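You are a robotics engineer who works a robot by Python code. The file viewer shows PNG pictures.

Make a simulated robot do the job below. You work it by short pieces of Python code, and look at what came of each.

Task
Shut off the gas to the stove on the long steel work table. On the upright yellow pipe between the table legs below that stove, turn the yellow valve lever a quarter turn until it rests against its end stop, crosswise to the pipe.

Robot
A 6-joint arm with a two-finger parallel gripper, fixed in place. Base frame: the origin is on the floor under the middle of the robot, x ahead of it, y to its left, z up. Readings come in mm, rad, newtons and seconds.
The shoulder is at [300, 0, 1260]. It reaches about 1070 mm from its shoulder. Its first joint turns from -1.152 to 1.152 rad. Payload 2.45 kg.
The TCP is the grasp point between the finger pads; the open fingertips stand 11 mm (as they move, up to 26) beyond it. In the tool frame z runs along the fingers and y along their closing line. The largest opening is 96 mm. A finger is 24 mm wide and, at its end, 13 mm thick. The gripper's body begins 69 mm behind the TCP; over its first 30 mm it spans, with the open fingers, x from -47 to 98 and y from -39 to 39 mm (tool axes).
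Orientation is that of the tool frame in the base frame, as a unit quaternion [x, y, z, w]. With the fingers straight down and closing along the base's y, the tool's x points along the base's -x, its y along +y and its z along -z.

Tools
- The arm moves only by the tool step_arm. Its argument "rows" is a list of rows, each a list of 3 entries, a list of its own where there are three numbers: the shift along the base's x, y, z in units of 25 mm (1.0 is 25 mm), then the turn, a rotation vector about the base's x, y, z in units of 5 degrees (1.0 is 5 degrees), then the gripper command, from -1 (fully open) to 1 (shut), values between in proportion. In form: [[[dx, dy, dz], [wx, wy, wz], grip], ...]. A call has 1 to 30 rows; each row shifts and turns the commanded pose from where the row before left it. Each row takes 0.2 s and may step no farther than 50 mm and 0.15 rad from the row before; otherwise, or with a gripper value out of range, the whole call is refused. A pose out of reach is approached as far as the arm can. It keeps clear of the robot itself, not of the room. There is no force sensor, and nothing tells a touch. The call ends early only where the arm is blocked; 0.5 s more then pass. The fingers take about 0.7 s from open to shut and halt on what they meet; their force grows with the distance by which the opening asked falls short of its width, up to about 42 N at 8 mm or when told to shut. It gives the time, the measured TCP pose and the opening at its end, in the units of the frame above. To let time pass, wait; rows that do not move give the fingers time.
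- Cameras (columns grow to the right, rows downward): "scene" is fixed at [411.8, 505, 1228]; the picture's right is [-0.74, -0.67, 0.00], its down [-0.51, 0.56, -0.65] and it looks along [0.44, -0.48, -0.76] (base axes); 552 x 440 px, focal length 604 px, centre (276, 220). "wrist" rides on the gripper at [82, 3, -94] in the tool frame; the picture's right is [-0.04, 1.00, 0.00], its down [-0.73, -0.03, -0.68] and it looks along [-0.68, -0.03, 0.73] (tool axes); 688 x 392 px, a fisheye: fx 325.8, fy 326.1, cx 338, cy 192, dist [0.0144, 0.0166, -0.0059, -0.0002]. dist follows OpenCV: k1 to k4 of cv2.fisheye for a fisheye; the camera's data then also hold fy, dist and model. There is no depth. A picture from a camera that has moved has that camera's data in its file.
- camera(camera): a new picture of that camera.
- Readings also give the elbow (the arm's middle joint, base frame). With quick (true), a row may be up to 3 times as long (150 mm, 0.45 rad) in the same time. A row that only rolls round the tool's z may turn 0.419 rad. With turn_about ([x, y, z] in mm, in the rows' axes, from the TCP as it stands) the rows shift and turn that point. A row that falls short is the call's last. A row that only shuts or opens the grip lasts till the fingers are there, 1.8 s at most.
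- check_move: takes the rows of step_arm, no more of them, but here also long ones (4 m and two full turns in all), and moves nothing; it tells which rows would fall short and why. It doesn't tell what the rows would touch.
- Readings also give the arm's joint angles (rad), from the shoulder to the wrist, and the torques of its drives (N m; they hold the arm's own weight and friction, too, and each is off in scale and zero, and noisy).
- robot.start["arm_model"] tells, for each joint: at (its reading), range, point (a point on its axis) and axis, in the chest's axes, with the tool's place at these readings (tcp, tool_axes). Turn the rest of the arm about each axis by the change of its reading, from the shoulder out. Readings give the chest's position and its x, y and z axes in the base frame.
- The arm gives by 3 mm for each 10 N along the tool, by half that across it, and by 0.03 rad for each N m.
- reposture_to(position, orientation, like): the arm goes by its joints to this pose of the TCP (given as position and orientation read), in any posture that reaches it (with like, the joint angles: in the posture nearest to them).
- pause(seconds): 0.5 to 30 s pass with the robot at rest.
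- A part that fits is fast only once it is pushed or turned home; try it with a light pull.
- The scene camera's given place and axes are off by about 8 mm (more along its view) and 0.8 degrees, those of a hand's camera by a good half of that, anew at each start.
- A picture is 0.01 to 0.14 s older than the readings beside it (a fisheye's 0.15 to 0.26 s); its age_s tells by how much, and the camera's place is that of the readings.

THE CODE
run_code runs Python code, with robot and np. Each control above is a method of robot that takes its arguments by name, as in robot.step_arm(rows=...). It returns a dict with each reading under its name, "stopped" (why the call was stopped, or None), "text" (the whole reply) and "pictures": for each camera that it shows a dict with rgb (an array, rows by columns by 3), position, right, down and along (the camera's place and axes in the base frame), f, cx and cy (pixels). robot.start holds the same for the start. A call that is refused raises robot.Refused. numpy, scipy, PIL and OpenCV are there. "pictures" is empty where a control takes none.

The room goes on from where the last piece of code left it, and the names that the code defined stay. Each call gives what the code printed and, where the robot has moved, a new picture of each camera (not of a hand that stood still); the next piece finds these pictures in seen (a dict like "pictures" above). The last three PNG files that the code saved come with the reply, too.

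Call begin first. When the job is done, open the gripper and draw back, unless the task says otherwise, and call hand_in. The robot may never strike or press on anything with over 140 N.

Request:
begin()

```text
The code runs in /workdir/runs/start0.
time: 0.0
position: [588.1, -44.1, 715.7]
orientation: [-0.001, 1.0, -0.001, 0.0]
finger_gap: 95.9
joint angles: [0.152, -0.291, 0.0, 2.26, -0.002, -1.967, -0.155]
joint torques: [-0.14, 4.6, 0.09, 12.37, -0.05, -0.04, 0.01]
elbow: [209.6, 12.8, 821.3]
chest position: [301.6, -0.1, 1258.5]
chest axes: [[1.0, -0.0002, -0.0015], [0.0002, 1.0, -0.0001], [0.0015, 0.0001, 1.0]]
at 0 s; pictures: scene, wrist
```

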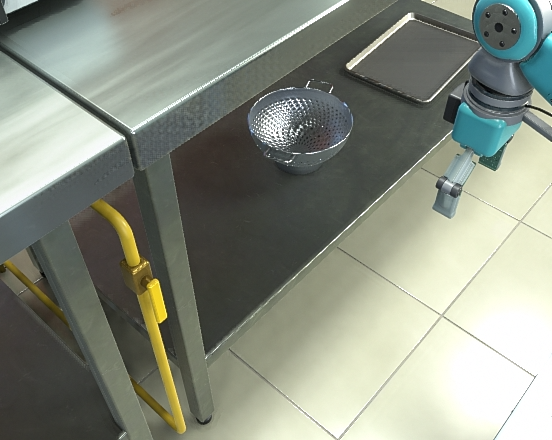

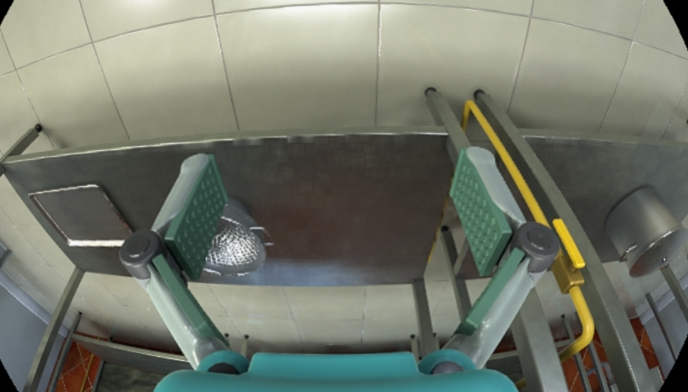

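```python
import json
from PIL import Image
s=robot.start
for k,v in s.items():
    if k not in('pictures',): print(k, v)
for c,p in s['pictures'].items():
    print(c,{k:v for k,v in p.items() if k!='rgb'})
im=Image.fromarray(s['pictures']['scene']['rgb']); im.crop((60,170,240,440)).resize((720,1080),Image.BICUBIC).save('a.png')
im=Image.fromarray(s['pictures']['wrist']['rgb']); im.crop((420,70,688,392)).resize((804,966),Image.BICUBIC).save('b.png')
```

```text
stopped None
text time: 0.0
position: [588.1, -44.1, 715.7]
orientation: [-0.001, 1.0, -0.001, 0.0]
finger_gap: 95.9
joint angles: [0.152, -0.291, 0.0, 2.26, -0.002, -1.967, -0.155]
joint torques: [-0.14, 4.6, 0.09, 12.37, -0.05, -0.04, 0.01]
elbow: [209.6, 12.8, 821.3]
chest position: [301.6, -0.1, 1258.5]
chest axes: [[1.0, -0.0002, -0.0015], [0.0002, 1.0, -0.0001], [0.0015, 0.0001, 1.0]]
time 0.0
position [588.1, -44.1, 715.7]
orientation [-0.001, 1.0, -0.001, 0.0]
finger_gap 95.9
joint angles [0.152, -0.291, 0.0, 2.26, -0.002, -1.967, -0.155]
joint torques [-0.14, 4.6, 0.09, 12.37, -0.05, -0.04, 0.01]
elbow [209.6, 12.8, 821.3]
chest position [301.6, -0.1, 1258.5]
chest axes [[1.0, -0.0002, -0.0015], [0.0002, 1.0, -0.0001], [0.0015, 0.0001, 1.0]]
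arm_model {'at': [0.15254, -0.29182, 0.0, 2.26072, -0.0014, -1.96699, -0.15516], 'range': [[-1.11701, 1.11701], [-1.46608, 2.16421], [0.0, 0.0], [0.03491, 2.56563], [-2.86234, 2.86234], [-2.00713, 2.00713], [-3.00197, 3.00197]], 'point': [[-2.1, -0.1, 100.8], [-1.9, -0.1, 0.8], [-39.7, 5.7, -127.1], [-89.0, 13.4, -437.5], [41.8, -6.7, -426.2], [286.2, -44.3, -321.8], [286.5, -44.4, -391.8]], 'axis': [[0.0015, 0.0001, -1.0], [-0.152, -0.9884, -0.0003], [0.0, 0.0, 0.0], [-0.152, -0.9884, -0.0003], [0.9105, -0.1401, 0.389], [-0.1525, -0.9883, 0.0009], [0.0032, -0.0014, -1.0]], 'slides': [False, False, False, False, False, False, False], 'tcp': [287.0, -44.6, -543.4], 'tool_axes': [[-1.0, -0.002, -0.0032], [-0.002, 1.0, -0.0014], [0.0032, -0.0014, -1.0]]}
scene {'position': array([ 411.8,  505. , 1228. ]), 'right': array([-0.7381, -0.6746,  0.    ]), 'down': array([-0.5119,  0.56  , -0.6514]), 'along': array([ 0.4395, -0.4809, -0.7587]), 'f': 604.4, 'cx': 276.0, 'cy': 220.0, 'age_s': 0.108}
wrist {'position': array([506.9, -41.5, 808.3]), 'right': array([ 0.0379,  0.9993, -0.0019]), 'down': array([ 0.7336, -0.0266,  0.679 ]), 'along': array([ 0.6785, -0.0271, -0.7341]), 'f': 325.8, 'cx': 338.0, 'cy': 192.0, 'fy': 326.1, 'dist': array([ 0.0144,  0.0166, -0.0059, -0.0002]), 'model': 'fisheye', 'age_s': 0.198}
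at 0 s; pictures: a.png, b.png
```

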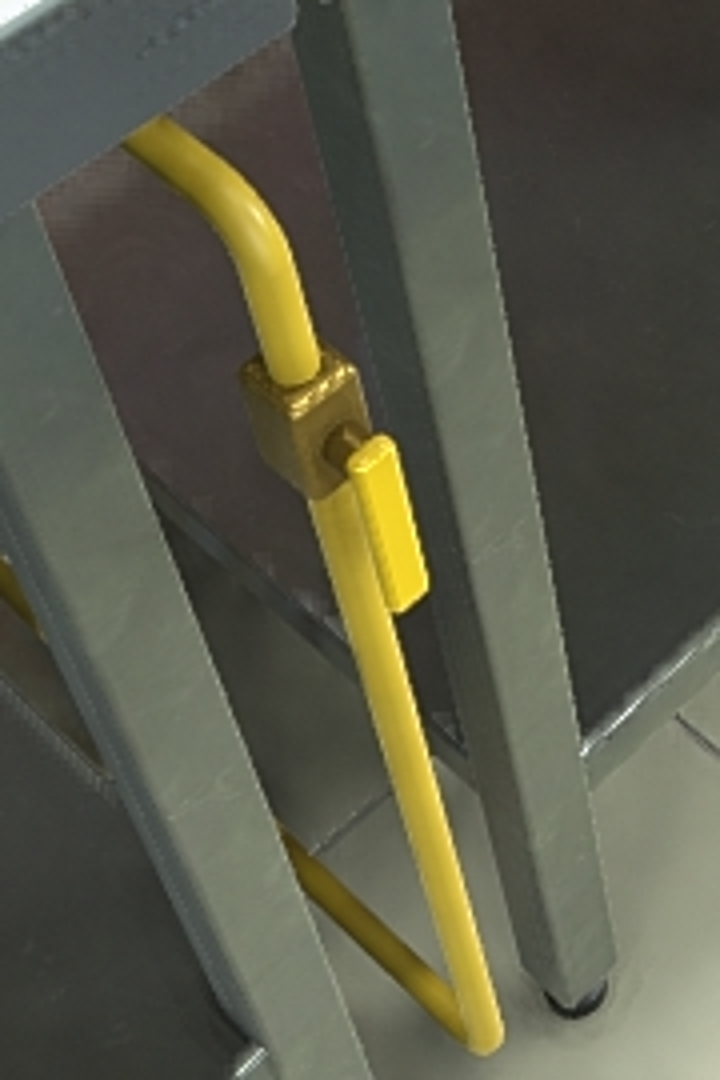

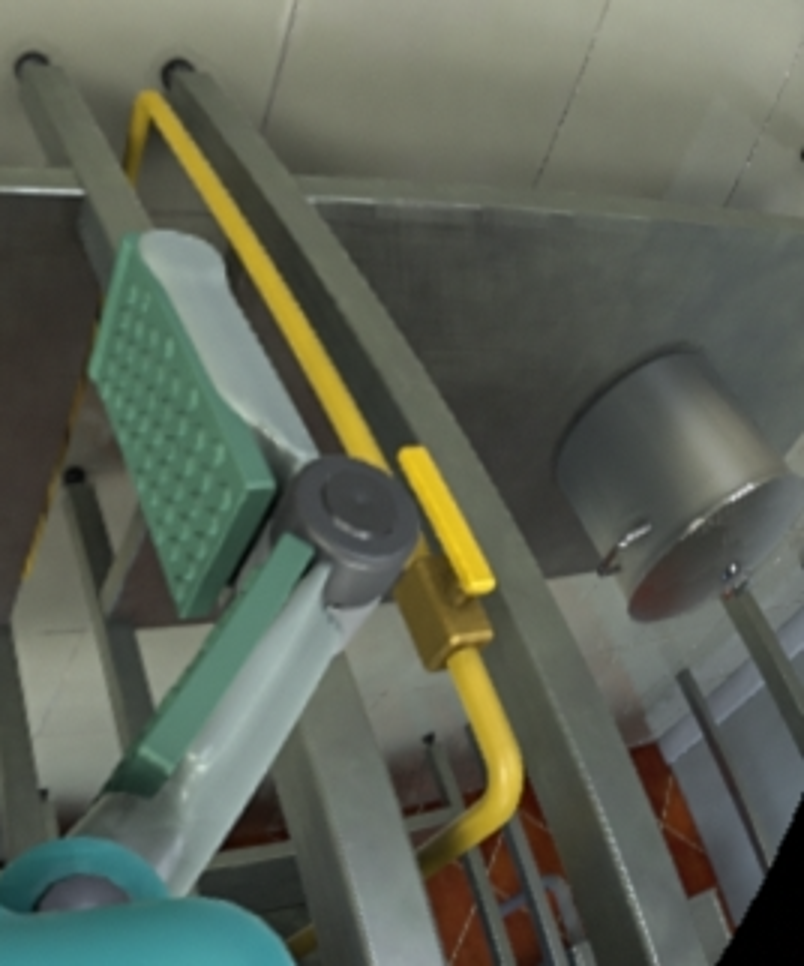

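```python
import cv2
from scipy.spatial.transform import Rotation as Rot
def ray(p,u,v):
    if p.get('model')=='fisheye':
        K=np.array([[p['f'],0,p['cx']],[0,p['fy'],p['cy']],[0,0,1.]])
        xd=np.array([(u-p['cx'])/p['f'],(v-p['cy'])/p['fy']]); td=np.linalg.norm(xd)
        k=p['dist']; th=td
        for i in range(30):
            th=td/(1+k[0]*th**2+k[1]*th**4+k[2]*th**6+k[3]*th**8)
        d=np.r_[np.sin(th)*xd/max(td,1e-9),np.cos(th)]
    else:
        d=np.array([(u-p['cx'])/p['f'],(v-p['cy'])/p['f'],1])
    d=d[0]*p['right']+d[1]*p['down']+d[2]*p['along']
    return np.array(p['position'],float),d/np.linalg.norm(d)
def proj(p,X):
    d=np.array(X,float)-p['position']; c=np.array([d@p['right'],d@p['down'],d@p['along']])
    if p.get('model')=='fisheye':
        r=np.hypot(c[0],c[1]); th=np.arctan2(r,c[2]); k=p['dist']
        td=th*(1+k[0]*th**2+k[1]*th**4+k[2]*th**6+k[3]*th**8)
        return np.array([p['cx']+p['f']*td*c[0]/r,p['cy']+p['fy']*td*c[1]/r])
    return np.array([p['cx']+p['f']*c[0]/c[2],p['cy']+p['f']*c[1]/c[2]])
def tri(rays):
    A=np.zeros((3,3));b=np.zeros(3)
    for o,d in rays:
        M=np.eye(3)-np.outer(d,d);A+=M;b+=M@o
    X=np.linalg.solve(A,b)
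    return X.round(1),[round(float(np.linalg.norm(np.cross(X-o,d))),1) for o,d in rays]
S0=s['pictures']['scene'];W0=s['pictures']['wrist']
sc=lambda x,y:(60+x/4,170+y/4); wr=lambda x,y:(420+x/3,70+y/3)
for n,a,b in [('lever top',(372,452),(480,587)),('lever bot',(410,600),(413,453)),('pipe bottom',(487,1040),(150,98)),('valve top',(295,375),(462,650)),('footR',(577,1000),(33,65))]:
    print(n,tri([ray(S0,*sc(*a)),ray(W0,*wr(*b))]))
```

```text
lever top (array([829.8, 282.7, 604.2]), [12.1, 12.1])
lever bot (array([829.1, 284.9, 519.9]), [13.0, 13.0])
pipe bottom (array([868.4, 288.8,  70.8]), [13.3, 13.3])
valve top (array([861.6, 284.2, 618.3]), [12.4, 12.4])
footR (array([899.3, 216.7, -57.8]), [14.7, 14.7])
at 0 s; pictures: none, as the robot has not moved
```

```python
def hit(p,u,v,ax,val):
    o,d=ray(p,u,v); return (o+d*(val-o[ax])/d[ax]).round(1)
for y in (270,285,300):
    print(hit(S0,131,133,1,y),hit(S0,136,168,1,y), hit(S0,152,283,1,y),hit(S0,181,430,1,y))
print('feet',hit(S0,204,420,2,0),hit(W0,431,91,2,0),hit(W0,479,94,2,0))
R0=Rot.from_quat([0,1,0,0])
cur={'p':np.array(s['position']),'R':Rot.from_quat(s['orientation'])}
def upd(r):
    cur['p']=np.array(r['position']);cur['R']=Rot.from_quat(r['orientation']);cur['r']=r
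def rows_to(p,R,g,step=30,ang=0.1,p0=None,Rs=None):
    p0=cur['p'] if p0 is None else p0; Rs=cur['R'] if Rs is None else Rs
    d=np.array(p,float)-p0; w=(R*Rs.inv()).as_rotvec()
    n=int(max(1,np.ceil(np.linalg.norm(d)/step),np.ceil(np.linalg.norm(w)/ang)))
    return [[list(map(float,d/n/25)),list(map(float,np.degrees(w)/n/5)),g] for i in range(n)]
def tilt(a): return Rot.from_euler('y',-a,degrees=True)*R0
rows=rows_to([660,270,620],tilt(47),-1)
print(len(rows),robot.check_move(rows=rows)['text'])
```

```text
[817.7 270.  837. ] [824.4 270.  785.1] [856.4 270.  544.3] [904.  270.  -55.9]
[791.8 285.  862. ] [798.  285.  813.4] [828. 285. 588.] [872.6 285.   26. ]
[765.9 300.  886.9] [771.7 300.  841.6] [799.7 300.  631.6] [841.2 300.  108. ]
feet [863.1 233.7   0. ] [886.  198.2   0. ] [890.1 343.1   0. ]
12 every row is in reach
at 0 s; pictures: scene, wrist
```

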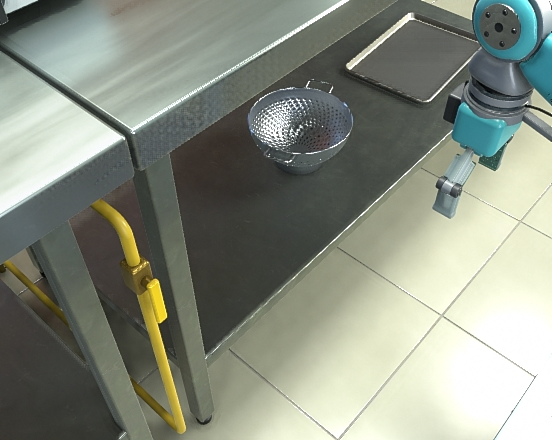

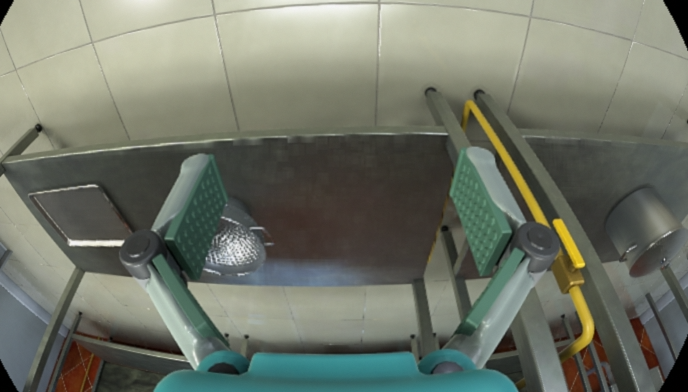

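```python
r=robot.step_arm(rows=rows);upd(r);print(r['text'])
W1=robot.camera(camera='wrist')['pictures']['wrist']
def crop(p,box,k,name):
    im=Image.fromarray(p['rgb']).crop(box); im.resize((im.width*k,im.height*k),Image.BICUBIC).save(name)
crop(W1,(240,90,440,290),5,'a.png')
```

```text
time: 3.6
position: [662.6, 269.2, 618.6]
orientation: [0.002, 0.917, -0.002, 0.399]
finger_gap: 95.9
joint angles: [-0.937, -0.225, 0.0, 1.784, -0.719, -1.117, 1.117]
joint torques: [0.43, 7.19, 0.38, 13.01, -0.93, 0.54, 0.01]
elbow: [262.7, -47.1, 817.6]
joints allow a turn about the tool's z of: [1.745, -4.014]
chest position: [301.6, 0.3, 1258.5]
chest axes: [[1.0, 0.0001, -0.0015], [-0.0001, 1.0, -0.0003], [0.0015, 0.0003, 1.0]]
at 4 s; pictures: scene, wrist, a.png
```

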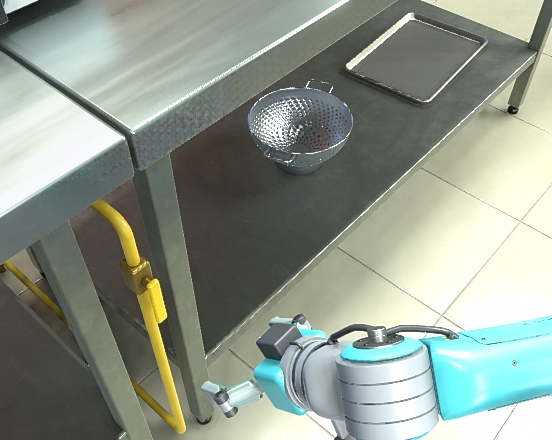

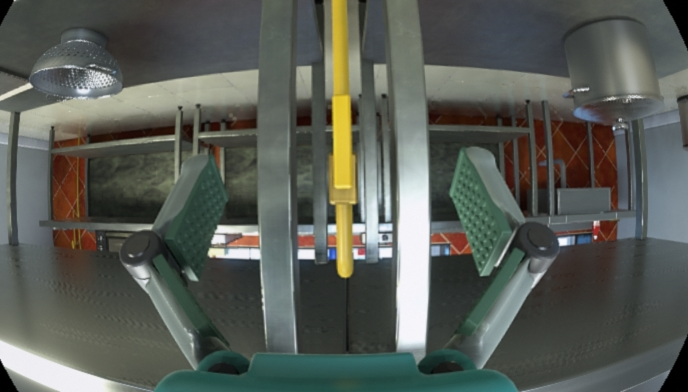

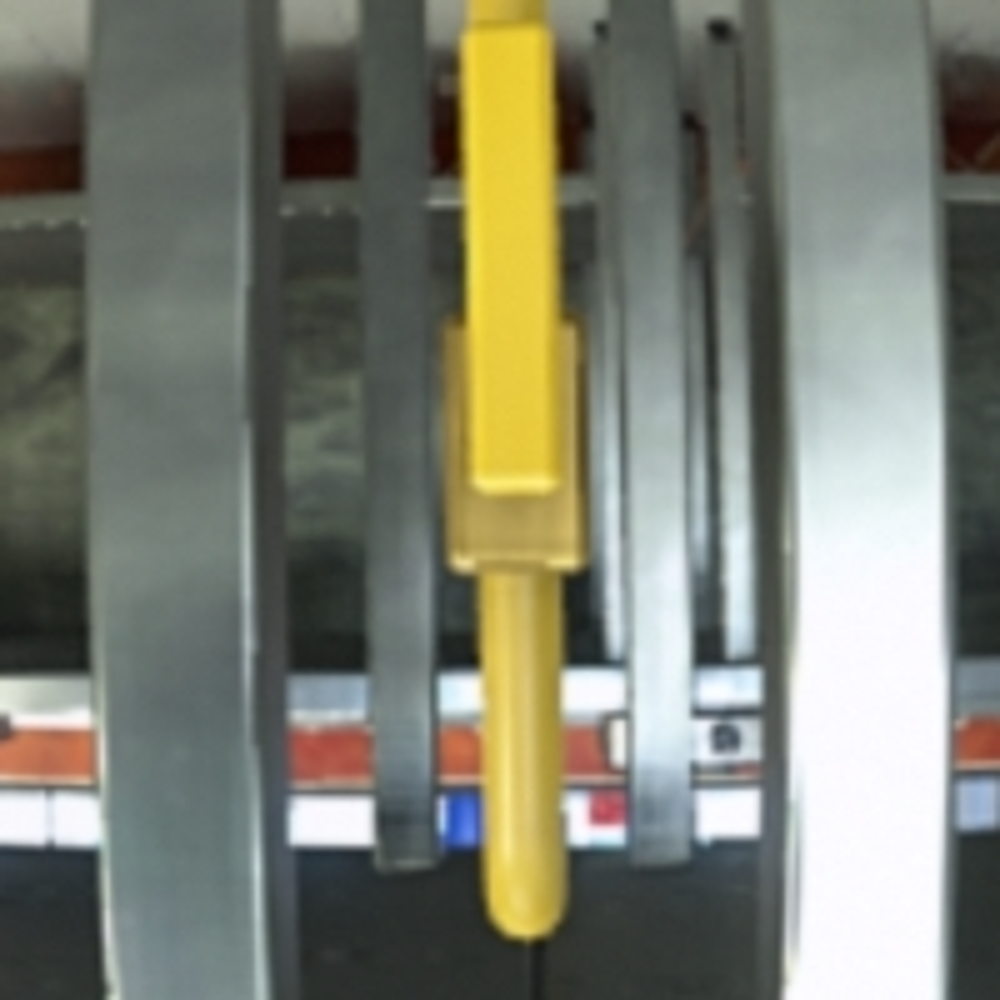

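```python
def go(p,R,g=-1,**k):
    rows=rows_to(p,R,g,**k)
    c=robot.check_move(rows=rows)['text']
    if 'every row is in reach' not in c:
        print('NOT MOVED',c);return None
    r=robot.step_arm(rows=rows);upd(r)
    print(r['stopped'],r['position'],r['orientation'],r['finger_gap'],r['joint angles'],r['joint torques'])
    return r
def wpic():
    robot.pause(seconds=0.5)
    return robot.camera(camera='wrist')['pictures']['wrist']
W1=wpic()
Rz=lambda a:Rot.from_euler('z',a,degrees=True)
go([740,200,600],Rz(30)*tilt(47))
W2=wpic()
crop(W2,(240,70,440,270),5,'a.png')
```

```text
None [736.9, 199.9, 600.3] [-0.238, 0.886, 0.105, 0.384] 95.9 [-0.38, -0.255, 0.0, 1.761, 0.171, -0.7, -0.229] [-0.46, 6.84, 0.64, 13.94, 0.12, 1.17, -0.05]
at 6 s; pictures: scene, wrist, a.png
```

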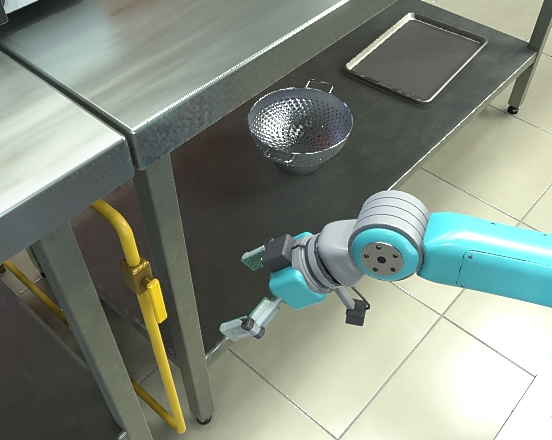

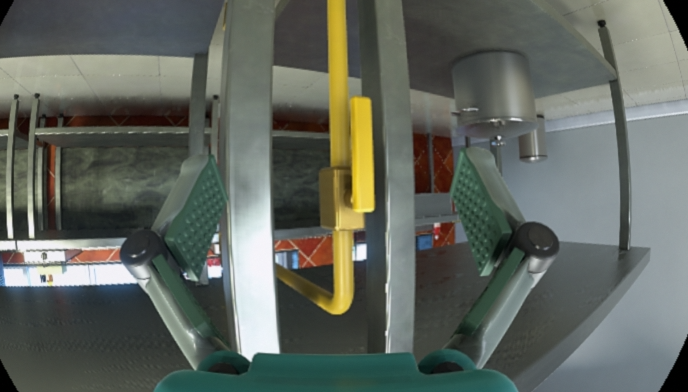

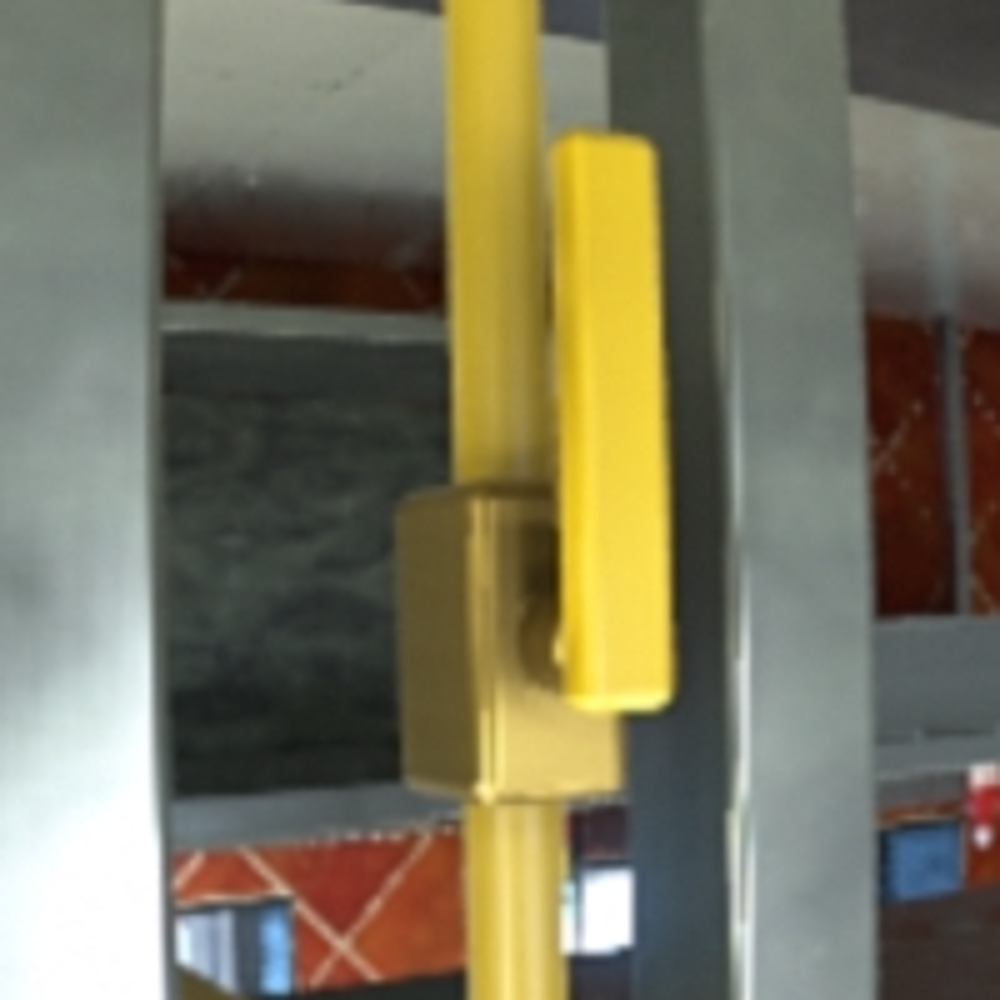

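```python
a=lambda x,y:(240+x/5-0.5,90+y/5-0.5); b=lambda x,y:(240+x/5-0.5,70+y/5-0.5)
for n,p,q in [('lever tip front mid',(508,24),(618,135)),('lever top front mid',(513,487),(628,704)),('body top front -y',(452,565),(487,795)),('body top front +y',(585,565),(622,790)),('body bot front -y',(448,322),(478,490))]:
    print(n,tri([ray(W1,*a(*p)),ray(W2,*b(*q))]))
def tri2(r1,r2):
    A=np.array([r1[1][:2],-r2[1][:2]]).T; t=np.linalg.solve(A,(r2[0]-r1[0])[:2]); return (r1[0]+t[0]*r1[1]).round(1)
print('leg -y front inner',tri2(ray(W1,*a(250,500)),ray(W2,*b(158,500))))
print('leg +y front inner',tri2(ray(W1,*a(792,500)),ray(W2,*b(728,500))))
print('leg +y front outer',tri2(ray(W1,*a(945,500)),ray(W2,*b(866,500))))
print('pipe',tri2(ray(W1,*a(521,650)),ray(W2,*b(516,900))))
print(W1['position'],W2['position'])
```

```text
lever tip front mid (array([822.6, 269.7, 533. ]), [0.3, 0.3])
lever top front mid (array([823.5, 268.4, 616.7]), [0.3, 0.3])
body top front -y (array([844.5, 256.2, 630.6]), [0.4, 0.4])
body top front +y (array([845.5, 281.2, 631.5]), [0.1, 0.1])
body bot front -y (array([845. , 256.5, 584.4]), [0.5, 0.5])
leg -y front inner [869.  213.3 617.3]
leg +y front inner [873.8 325.3 620.1]
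leg +y front outer [870.4 357.3 621. ]
pipe [858.6 268.5 648.5]
[537.5 273.6 622.6] [627.2 140.1 604.4]
at 6 s; pictures: none, as the robot has not moved
```

```python
cmd={'p':np.array([737.4,200.8,601.4]),'R':cur['R']}
PIV=np.array([813,268.8,608.])
Rx=lambda a:Rot.from_euler('x',a,degrees=True)
def arc(a,rad=50,x=813): 
    p=PIV+Rx(a).apply([0,0,-rad]); p[0]=x; return p,Rx(a)*tilt(90)
pre=np.array([750,268.8,558])
for sgn in (1,-1):
    rows=rows_to(pre,tilt(90),0,step=1000,ang=3); p0,Rs=pre,tilt(90)
    for ang in range(0,101,10):
        p,R=arc(sgn*ang); rows+=rows_to(p,R,0,step=1000,ang=3,p0=p0,Rs=Rs); p0,Rs=p,R
    print(sgn,robot.check_move(rows=rows)['text'])
```

```text
1 would fall short: row 7, 8, 9, 10, 11, 12 (row 7: joint 6 at its end (1 is at the shoulder); short by 8.0 mm and 0.175 rad; another posture of the arm reaches the last pose)
-1 every row is in reach
at 6 s; pictures: scene, wrist
```

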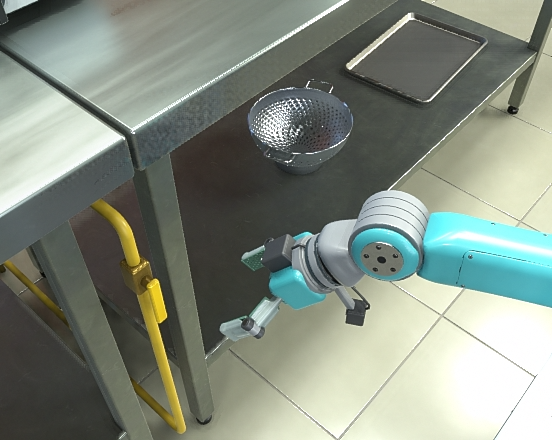

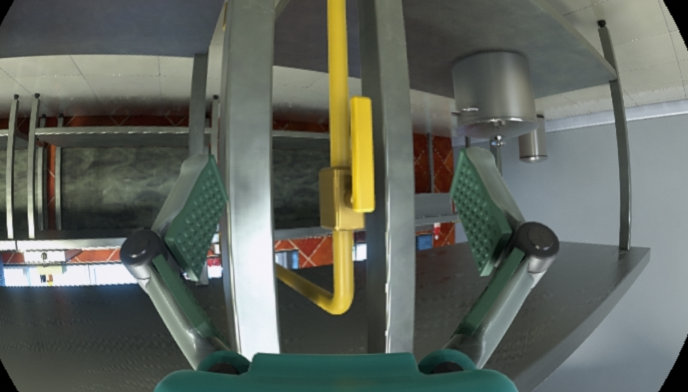

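```python
def arc(a,rad=50,x=813): 
    p=PIV+Rx(a).apply([0,0,-rad]); p[0]=x; return p,Rx(a-180)*tilt(90)
pre=np.array([730,250,570.])
for sgn in (1,-1):
    rows=rows_to(pre,tilt(90),0,step=1000,ang=3); p0,Rs=pre,tilt(90)
    for ang in (-90,-180):
        R=Rx(ang)*tilt(90); rows+=rows_to(pre,R,0,step=1000,ang=3,p0=p0,Rs=Rs); Rs=R
    for ang in range(0,101,10):
        p,R=arc(sgn*ang); rows+=rows_to(p,R,0,step=1000,ang=3,p0=p0,Rs=Rs); p0,Rs=p,R
    print(sgn,robot.check_move(rows=rows)['text'])
```

```text
1 every row is in reach
-1 every row is in reach
at 6 s; pictures: scene, wrist
```

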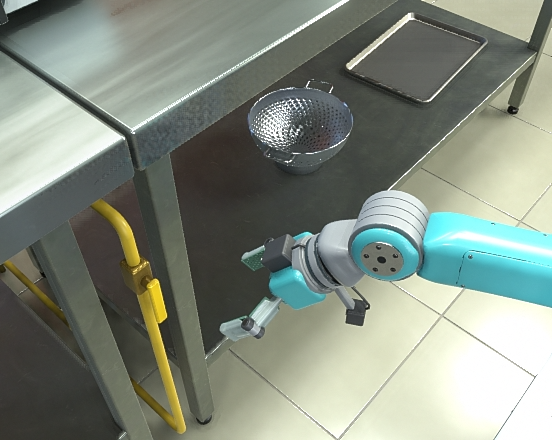

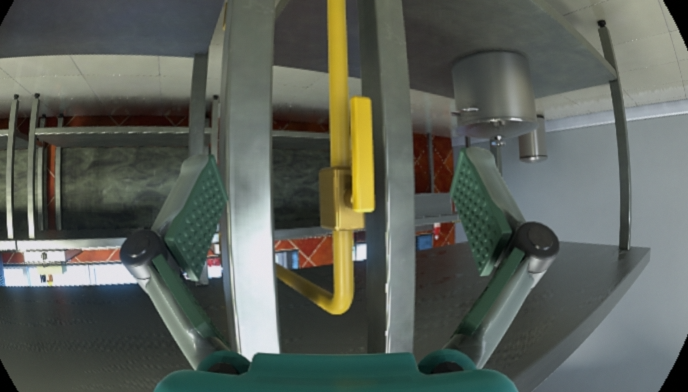

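```python
cmd={'p':np.array([737.4,200.8,601.4]),'R':cur['R']}
def path(poses,g,step=25,ang=0.1,show=True):
    rows=[];p0,Rs=cmd['p'],cmd['R']
    for p,R in poses:
        rows+=rows_to(p,R,g,step=step,ang=ang,p0=p0,Rs=Rs);p0,Rs=np.array(p,float),R
    c=robot.check_move(rows=rows)['text']
    if 'every row is in reach' not in c:
        print('NOT MOVED',c);return None
    r=robot.step_arm(rows=rows);upd(r);cmd['p'],cmd['R']=p0,Rs
    if show: print(r['stopped'],r['position'],'dp',(cur['p']-p0).round(1),'dR',np.degrees((cur['R']*Rs.inv()).as_rotvec()).round(2),'gap',r['finger_gap'],r['joint angles'],r['joint torques'])
    return r
path([(pre,tilt(90))],-1,ang=0.07)
path([(pre,Rx(-90)*tilt(90)),(pre,Rx(-180)*tilt(90))],-1,ang=0.12)
W3=wpic()
```

```text
None [730.7, 249.6, 569.2] dp [ 0.7 -0.4 -0.8] dR [ 0.08 -0.    0.24] gap 95.9 [-0.874, -0.066, 0.0, 1.082, -1.99, -0.995, 2.255] [-0.31, 10.39, 0.34, 10.97, -0.99, -1.02, -0.06]
None [729.9, 250.3, 569.0] dp [-0.1  0.3 -1. ] dR [-0.16  0.   -0.  ] gap 95.9 [-0.876, -0.07, 0.0, 1.089, -1.983, -0.995, -0.897] [-0.34, 10.23, 0.3, 10.93, -1.11, -1.03, -0.01]
at 16 s; pictures: scene, wrist
```

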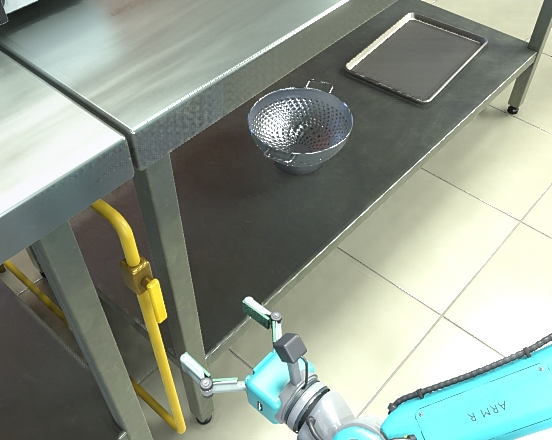

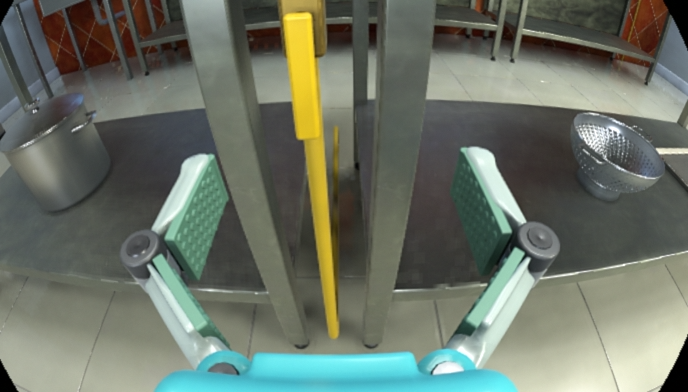

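```python
p,R=arc(0,x=775)
path([(p,R)],0.0)
path([(p,R)]*3,0.0)
W4=wpic()
for W in (W3,W4):
    print([proj(W,X).round(1) for X in ([823,269.7,533],[823.5,268.4,616.7])])
crop(W3,(240,0,400,160),6,'a.png');crop(W4,(240,0,440,200),5,'b.png')
```

```text
None [775.8, 269.3, 555.2] dp [ 0.8  0.5 -2.8] dR [ 0.24  0.24 -0.08] gap 47.7 [-0.813, 0.065, 0.0, 0.895, -2.066, -0.972, -0.799] [-0.39, 13.98, 0.32, 11.25, -0.92, -1.02, -0.05]
None [775.6, 269.3, 555.1] dp [ 0.6  0.5 -2.9] dR [ 0.24  0.24 -0.08] gap 47.7 [-0.813, 0.063, 0.0, 0.895, -2.066, -0.97, -0.801] [-0.03, 14.32, 0.29, 10.74, -0.99, -1.12, 0.0]
[array([312.4, 133.2]), array([303.2,   8.2])]
[array([336.6, 155.1]), array([330.3,  -7.1])]
at 18 s; pictures: scene, wrist, a.png, b.png
```

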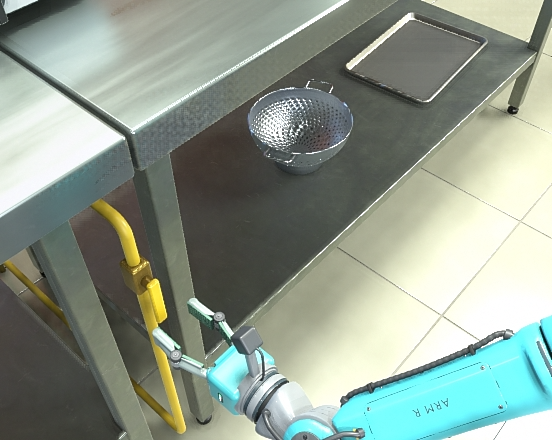

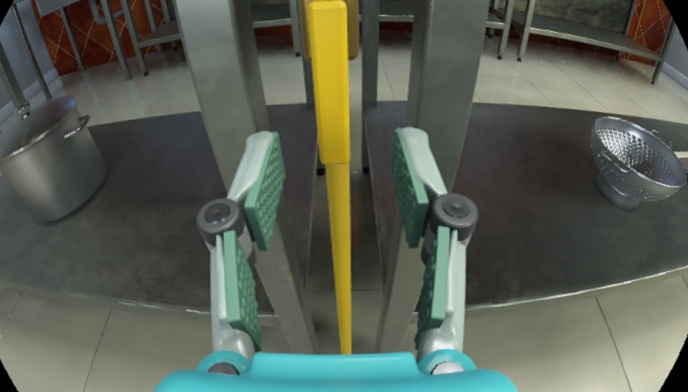

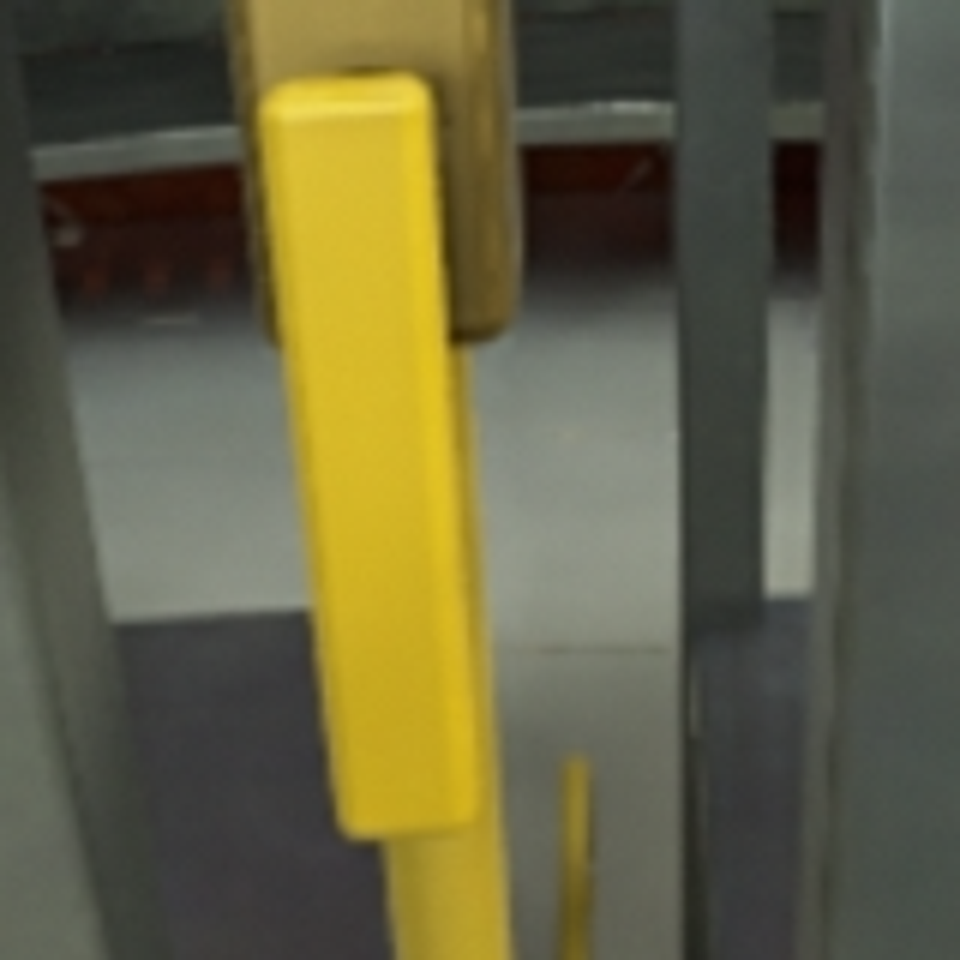

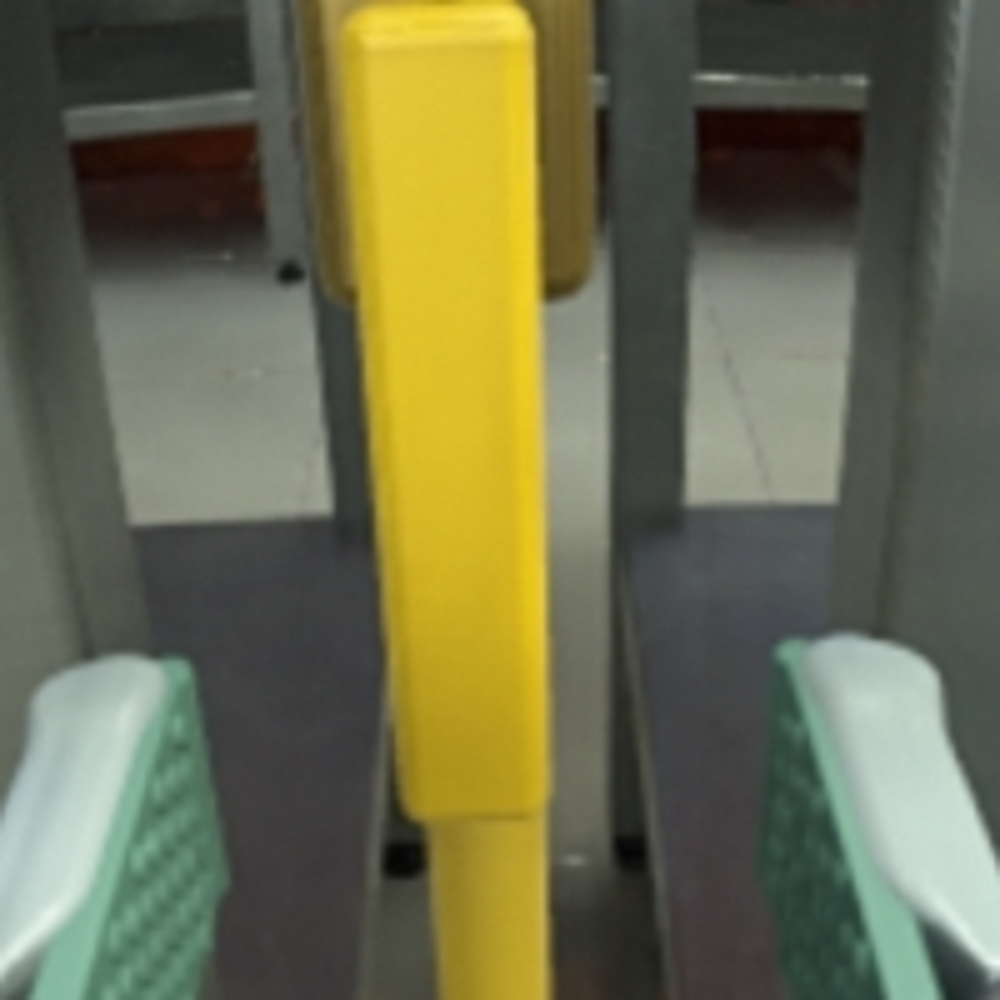

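```python
from scipy.optimize import least_squares
c3=lambda x,y:(240+x/6-0.5,y/6-0.5); c4=lambda x,y:(240+x/5-0.5,y/5-0.5); w0=lambda x,y:(420+x/3-.5,70+y/3-.5)
views={0:W0,1:W1,2:W2,3:W3,4:W4}
obs={'tip':{1:a(508,24),2:b(618,135),3:c3(408,832),4:c4(474,816),0:w0(417,450)},
 'top':{1:a(513,484),2:b(628,700),3:c3(345,110),4:c4(440,36),0:w0(485,586)},
 'bt-':{1:a(452,565),2:b(487,795)},
 'bt+':{1:a(585,565),2:b(622,790)},
 'bb-':{1:a(448,322),2:b(478,490),3:c3(508,335),4:c4(588,293)},
 'f-':{0:(431,91),3:(371,345)},'f+':{0:(479,94),3:(302,345)},
 'pb':{0:w0(150,98),3:(334,335)}}
def corr(p,x):
    M=np.array([p['right'],p['down'],p['along']]).T
    q=dict(p); q['position']=p['position']+M@x[:3]; M2=M@Rot.from_rotvec(np.radians(x[3:6])).as_matrix()
    q['right'],q['down'],q['along']=M2.T; return q
names=list(obs)
X0=np.concatenate([np.zeros(6)]+[tri([ray(views[i],*uv) for i,uv in obs[n].items()])[0] for n in names])
def res(x):
    out=list(x[:3]/3)+list(x[3:6]/0.45)
    for k,n in enumerate(names):
        for i,uv in obs[n].items(): out+=list((proj(corr(views[i],x),x[6+3*k:9+3*k])-uv)/1.0)
    return np.array(out)
f=least_squares(res,X0); print(f.x[:6].round(2)); 
for k,n in enumerate(names): print(n,f.x[6+3*k:9+3*k].round(1))
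print(res(f.x).round(1)); CX=f.x[:6]
print(np.sqrt(np.diag(np.linalg.inv(f.jac.T@f.jac)))[:12].round(1))
```

```text
[-0.19 -3.71  4.75 -0.01  0.3  -0.11]
tip [824.2 271.  530.8]
top [823.7 269.9 611.8]
bt- [845.  257.8 626.6]
bt+ [845.8 282.5 627.5]
bb- [844.2 257.6 581.2]
f- [884.2 201.5  -3.7]
f+ [883.7 342.8   3.6]
pb [864.  273.1 103.6]
[-0.1 -1.2  1.6 -0.   0.7 -0.2  0.2  0.1 -0.5  1.4  1.4  0.9 -1.3  0.4
 -0.6 -0.   0.2 -1.3  0.5 -0.2  2.2  0.  -1.3 -1.2 -0.2 -1.1  0.1 -0.7
 -0.1  0.5  0.  -0.3 -0.   0.2 -0.5 -0.8  0.2  0.8  1.6  0.8 -1.4 -0.6
  0.  -0.2  0.  -0.1  0.1 -0.4  0.1 -0.3 -0.3  0.9 -0.1  0.6]
[0.9 0.9 1.7 0.1 0.2 0.2 1.4 0.5 0.8 1.6 0.5 0.7]
at 18 s; pictures: none, as the robot has not moved
```

```python
PIV=np.array([812,270.3,604.])
off=np.array([-0.5,-0.5,2.5])
p,R=arc(0,x=812)
path([(p+off,R)],0.0,step=8)
W5=wpic()
print([proj(corr(W5,CX),X).round(1) for X in ([824.2,271,530.8],[823.7,269.9,611.8])])
S=robot.camera(camera='scene')['pictures']['scene']
crop(S,(100,240,260,400),6,'a.png')
```

```text
None [811.8, 270.9, 557.1] dp [0.3 1.1 0.6] dR [ 0.24  0.32 -0.08] gap 47.7 [-0.752, 0.136, 0.0, 0.806, -2.129, -0.935, -0.752] [-0.57, 17.12, 0.09, 10.8, -0.88, -1.22, -0.05]
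[array([336.3, 213.9]), array([328.9,  30.6])]
at 21 s; pictures: scene, wrist, a.png
```

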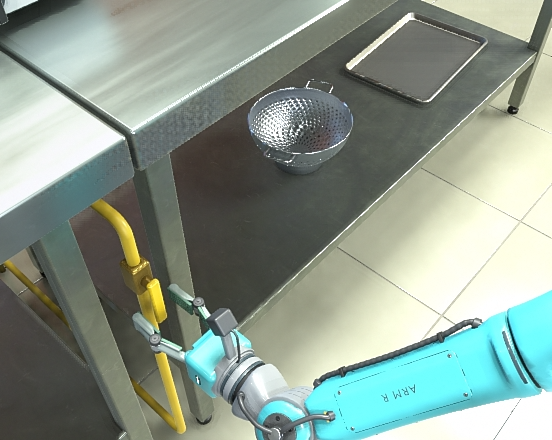

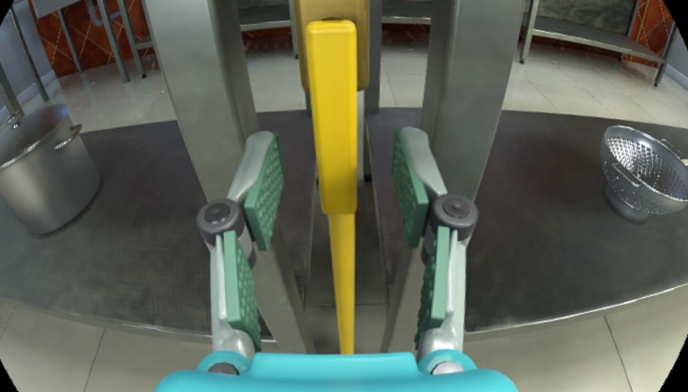

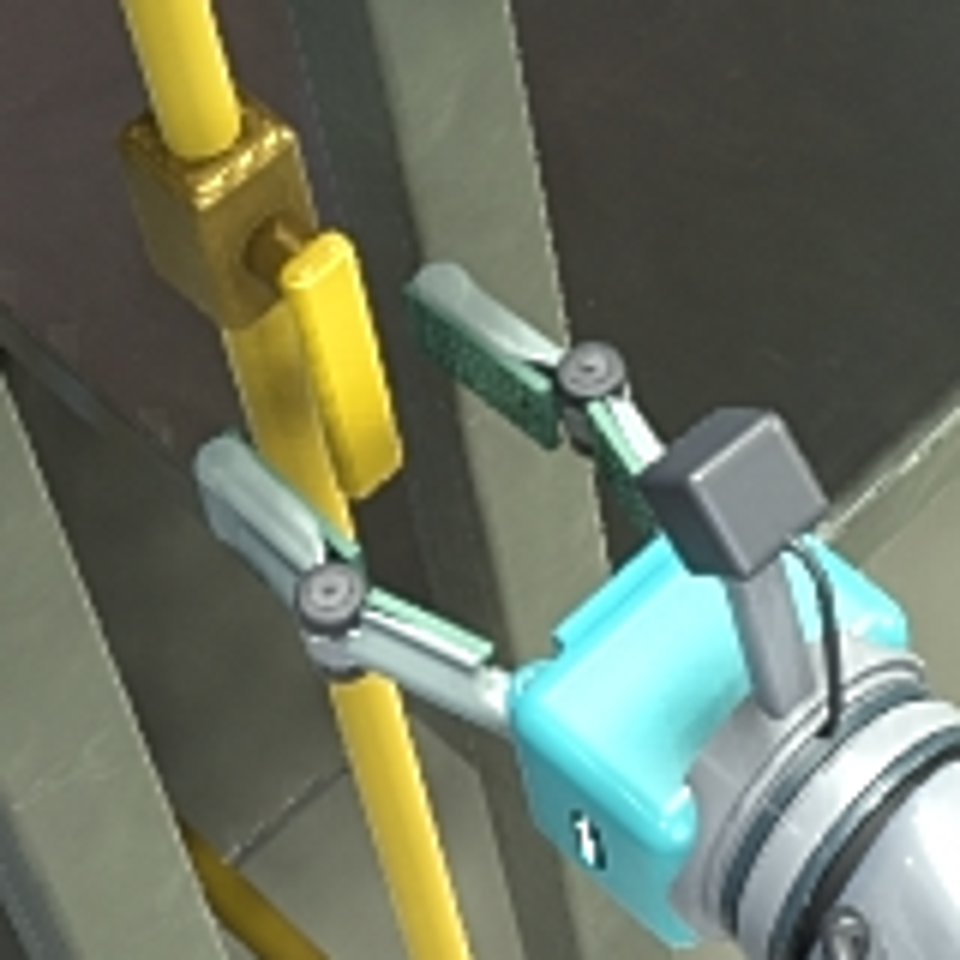

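```python
off=np.array([0,-1.0,0.])
p,R=arc(0,x=814)
path([(p+off,R)],0.0)
path([(p+off,R)],0.5)
path([(p+off,R)]*4,1.0)
W6=wpic()
S=robot.camera(camera='scene')['pictures']['scene']
crop(S,(100,240,260,400),6,'a.png');crop(W6,(220,0,460,240),4,'b.png')
```

```text
None [814.4, 270.5, 554.8] dp [0.4 1.2 0.8] dR [0.16 0.16 0.16] gap 47.7 [-0.745, 0.148, 0.0, 0.78, -2.145, -0.941, -0.733] [-0.07, 16.34, 0.19, 10.79, -0.78, -1.08, -0.07]
None [814.1, 270.0, 554.4] dp [0.1 0.7 0.4] dR [0.16 0.32 0.16] gap 23.7 [-0.745, 0.147, 0.0, 0.78, -2.145, -0.939, -0.735] [-0.21, 16.72, 0.28, 10.69, -0.89, -1.16, -0.02]
None [814.2, 271.0, 554.5] dp [0.2 1.7 0.5] dR [-0.    0.24  0.16] gap 16.1 [-0.745, 0.148, 0.0, 0.78, -2.145, -0.939, -0.737] [0.61, 15.18, 0.27, 9.16, -0.86, -1.9, 0.43]
at 24 s; pictures: scene, wrist, a.png, b.png
```

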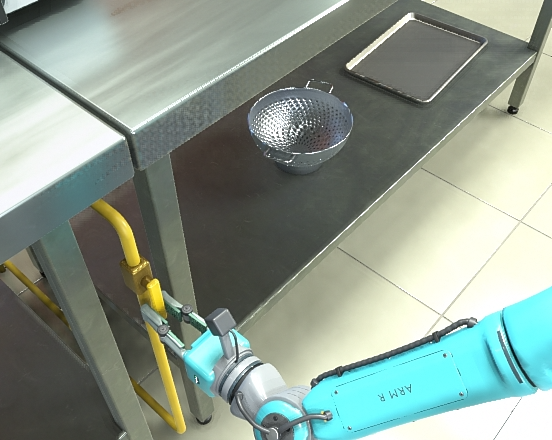

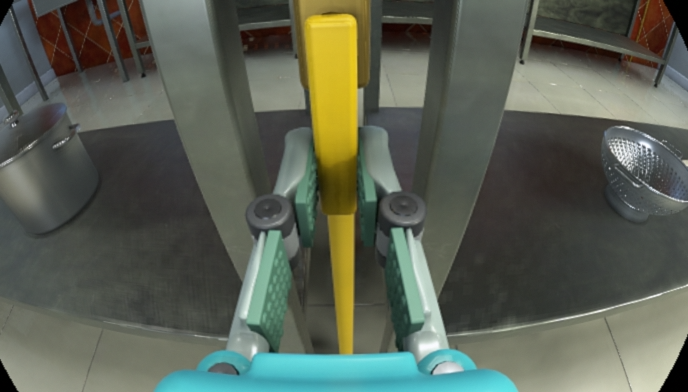

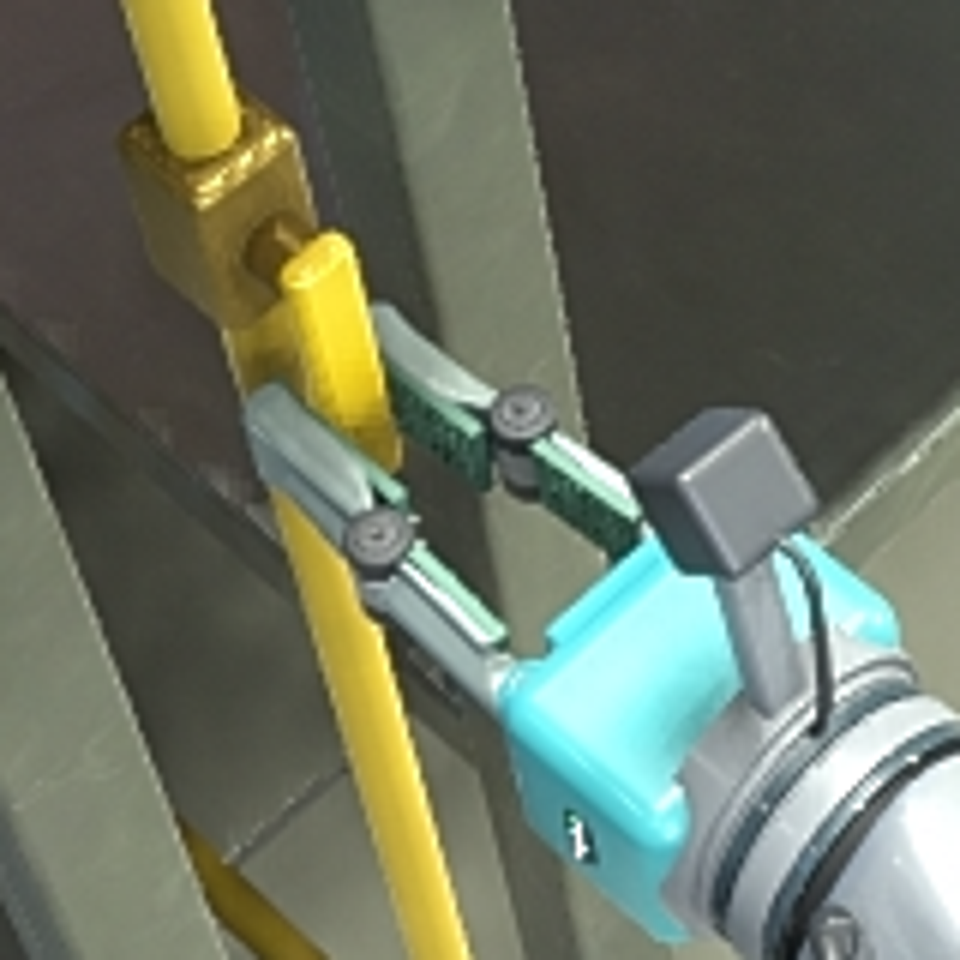

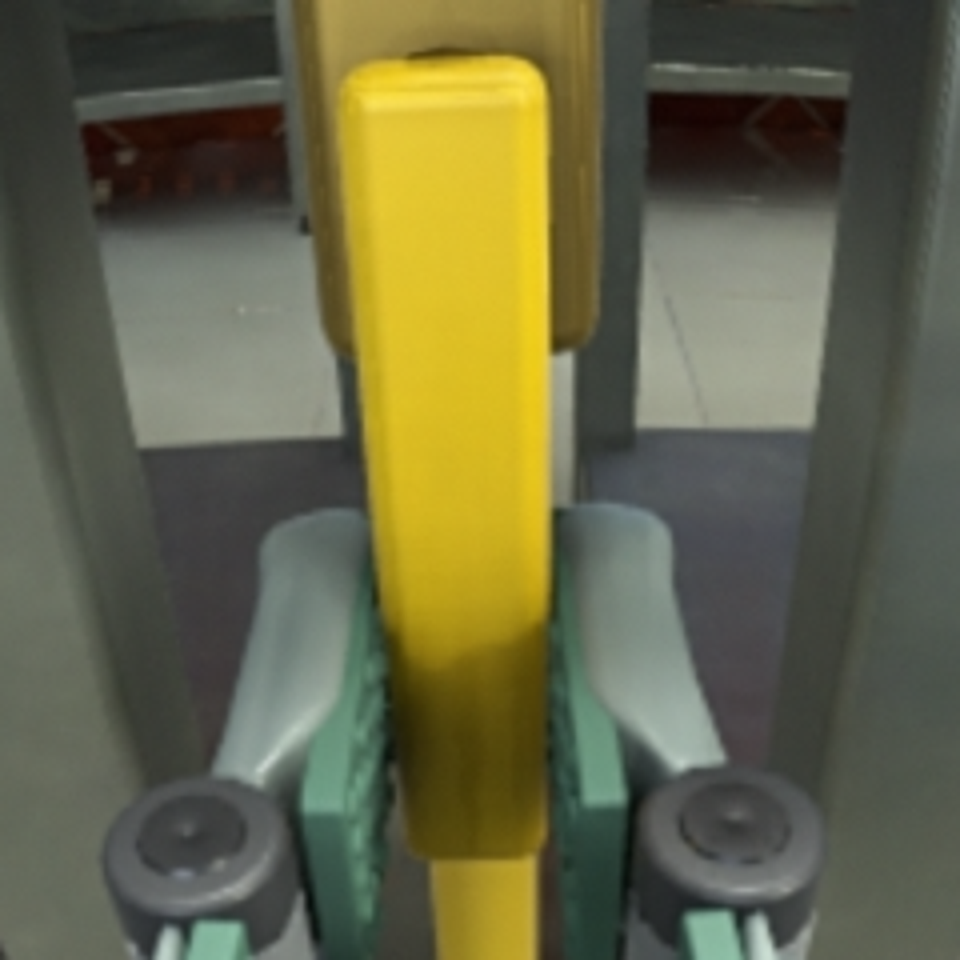

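```python
off=np.array([0,-0.3,0.])
def turn(angs,g=1.0,**k):
    P=[]
    for an in angs:
        p,R=arc(an,x=814);P.append((p+off,R))
    r=path(P,g,**k)
    d=cur['p']-PIV
    print('   pos angle',round(np.degrees(np.arctan2(d[1],-d[2])),1),'rad',round(np.hypot(d[1],d[2]),1),'roll',np.degrees((cur['R']*arc(0)[1].inv()).as_rotvec()).round(1))
    return r
turn([1,2]);turn([3,4])
W7=wpic()
S=robot.camera(camera='scene')['pictures']['scene']
crop(S,(100,240,260,400),6,'a.png');crop(W7,(220,0,460,240),4,'b.png')
```

```text
None [815.5, 272.3, 553.2] dp [ 1.5  0.6 -0.8] dR [-0.54  0.16  0.  ] gap 16.1 [-0.749, 0.152, 0.0, 0.775, -2.145, -0.942, -0.709] [0.37, 14.63, 0.16, 10.03, -0.15, -1.04, 0.08]
   pos angle 2.3 rad 50.8 roll [1.5 0.2 0. ]
None [814.7, 273.8, 553.8] dp [ 0.7  0.3 -0.3] dR [-0.76  0.16  0.17] gap 16.1 [-0.75, 0.155, 0.0, 0.77, -2.145, -0.946, -0.679] [-0.34, 17.63, 0.2, 10.53, -0.78, -1.72, 0.37]
   pos angle 4.0 rad 50.3 roll [3.2 0.2 0.2]
at 26 s; pictures: scene, wrist, a.png, b.png
```

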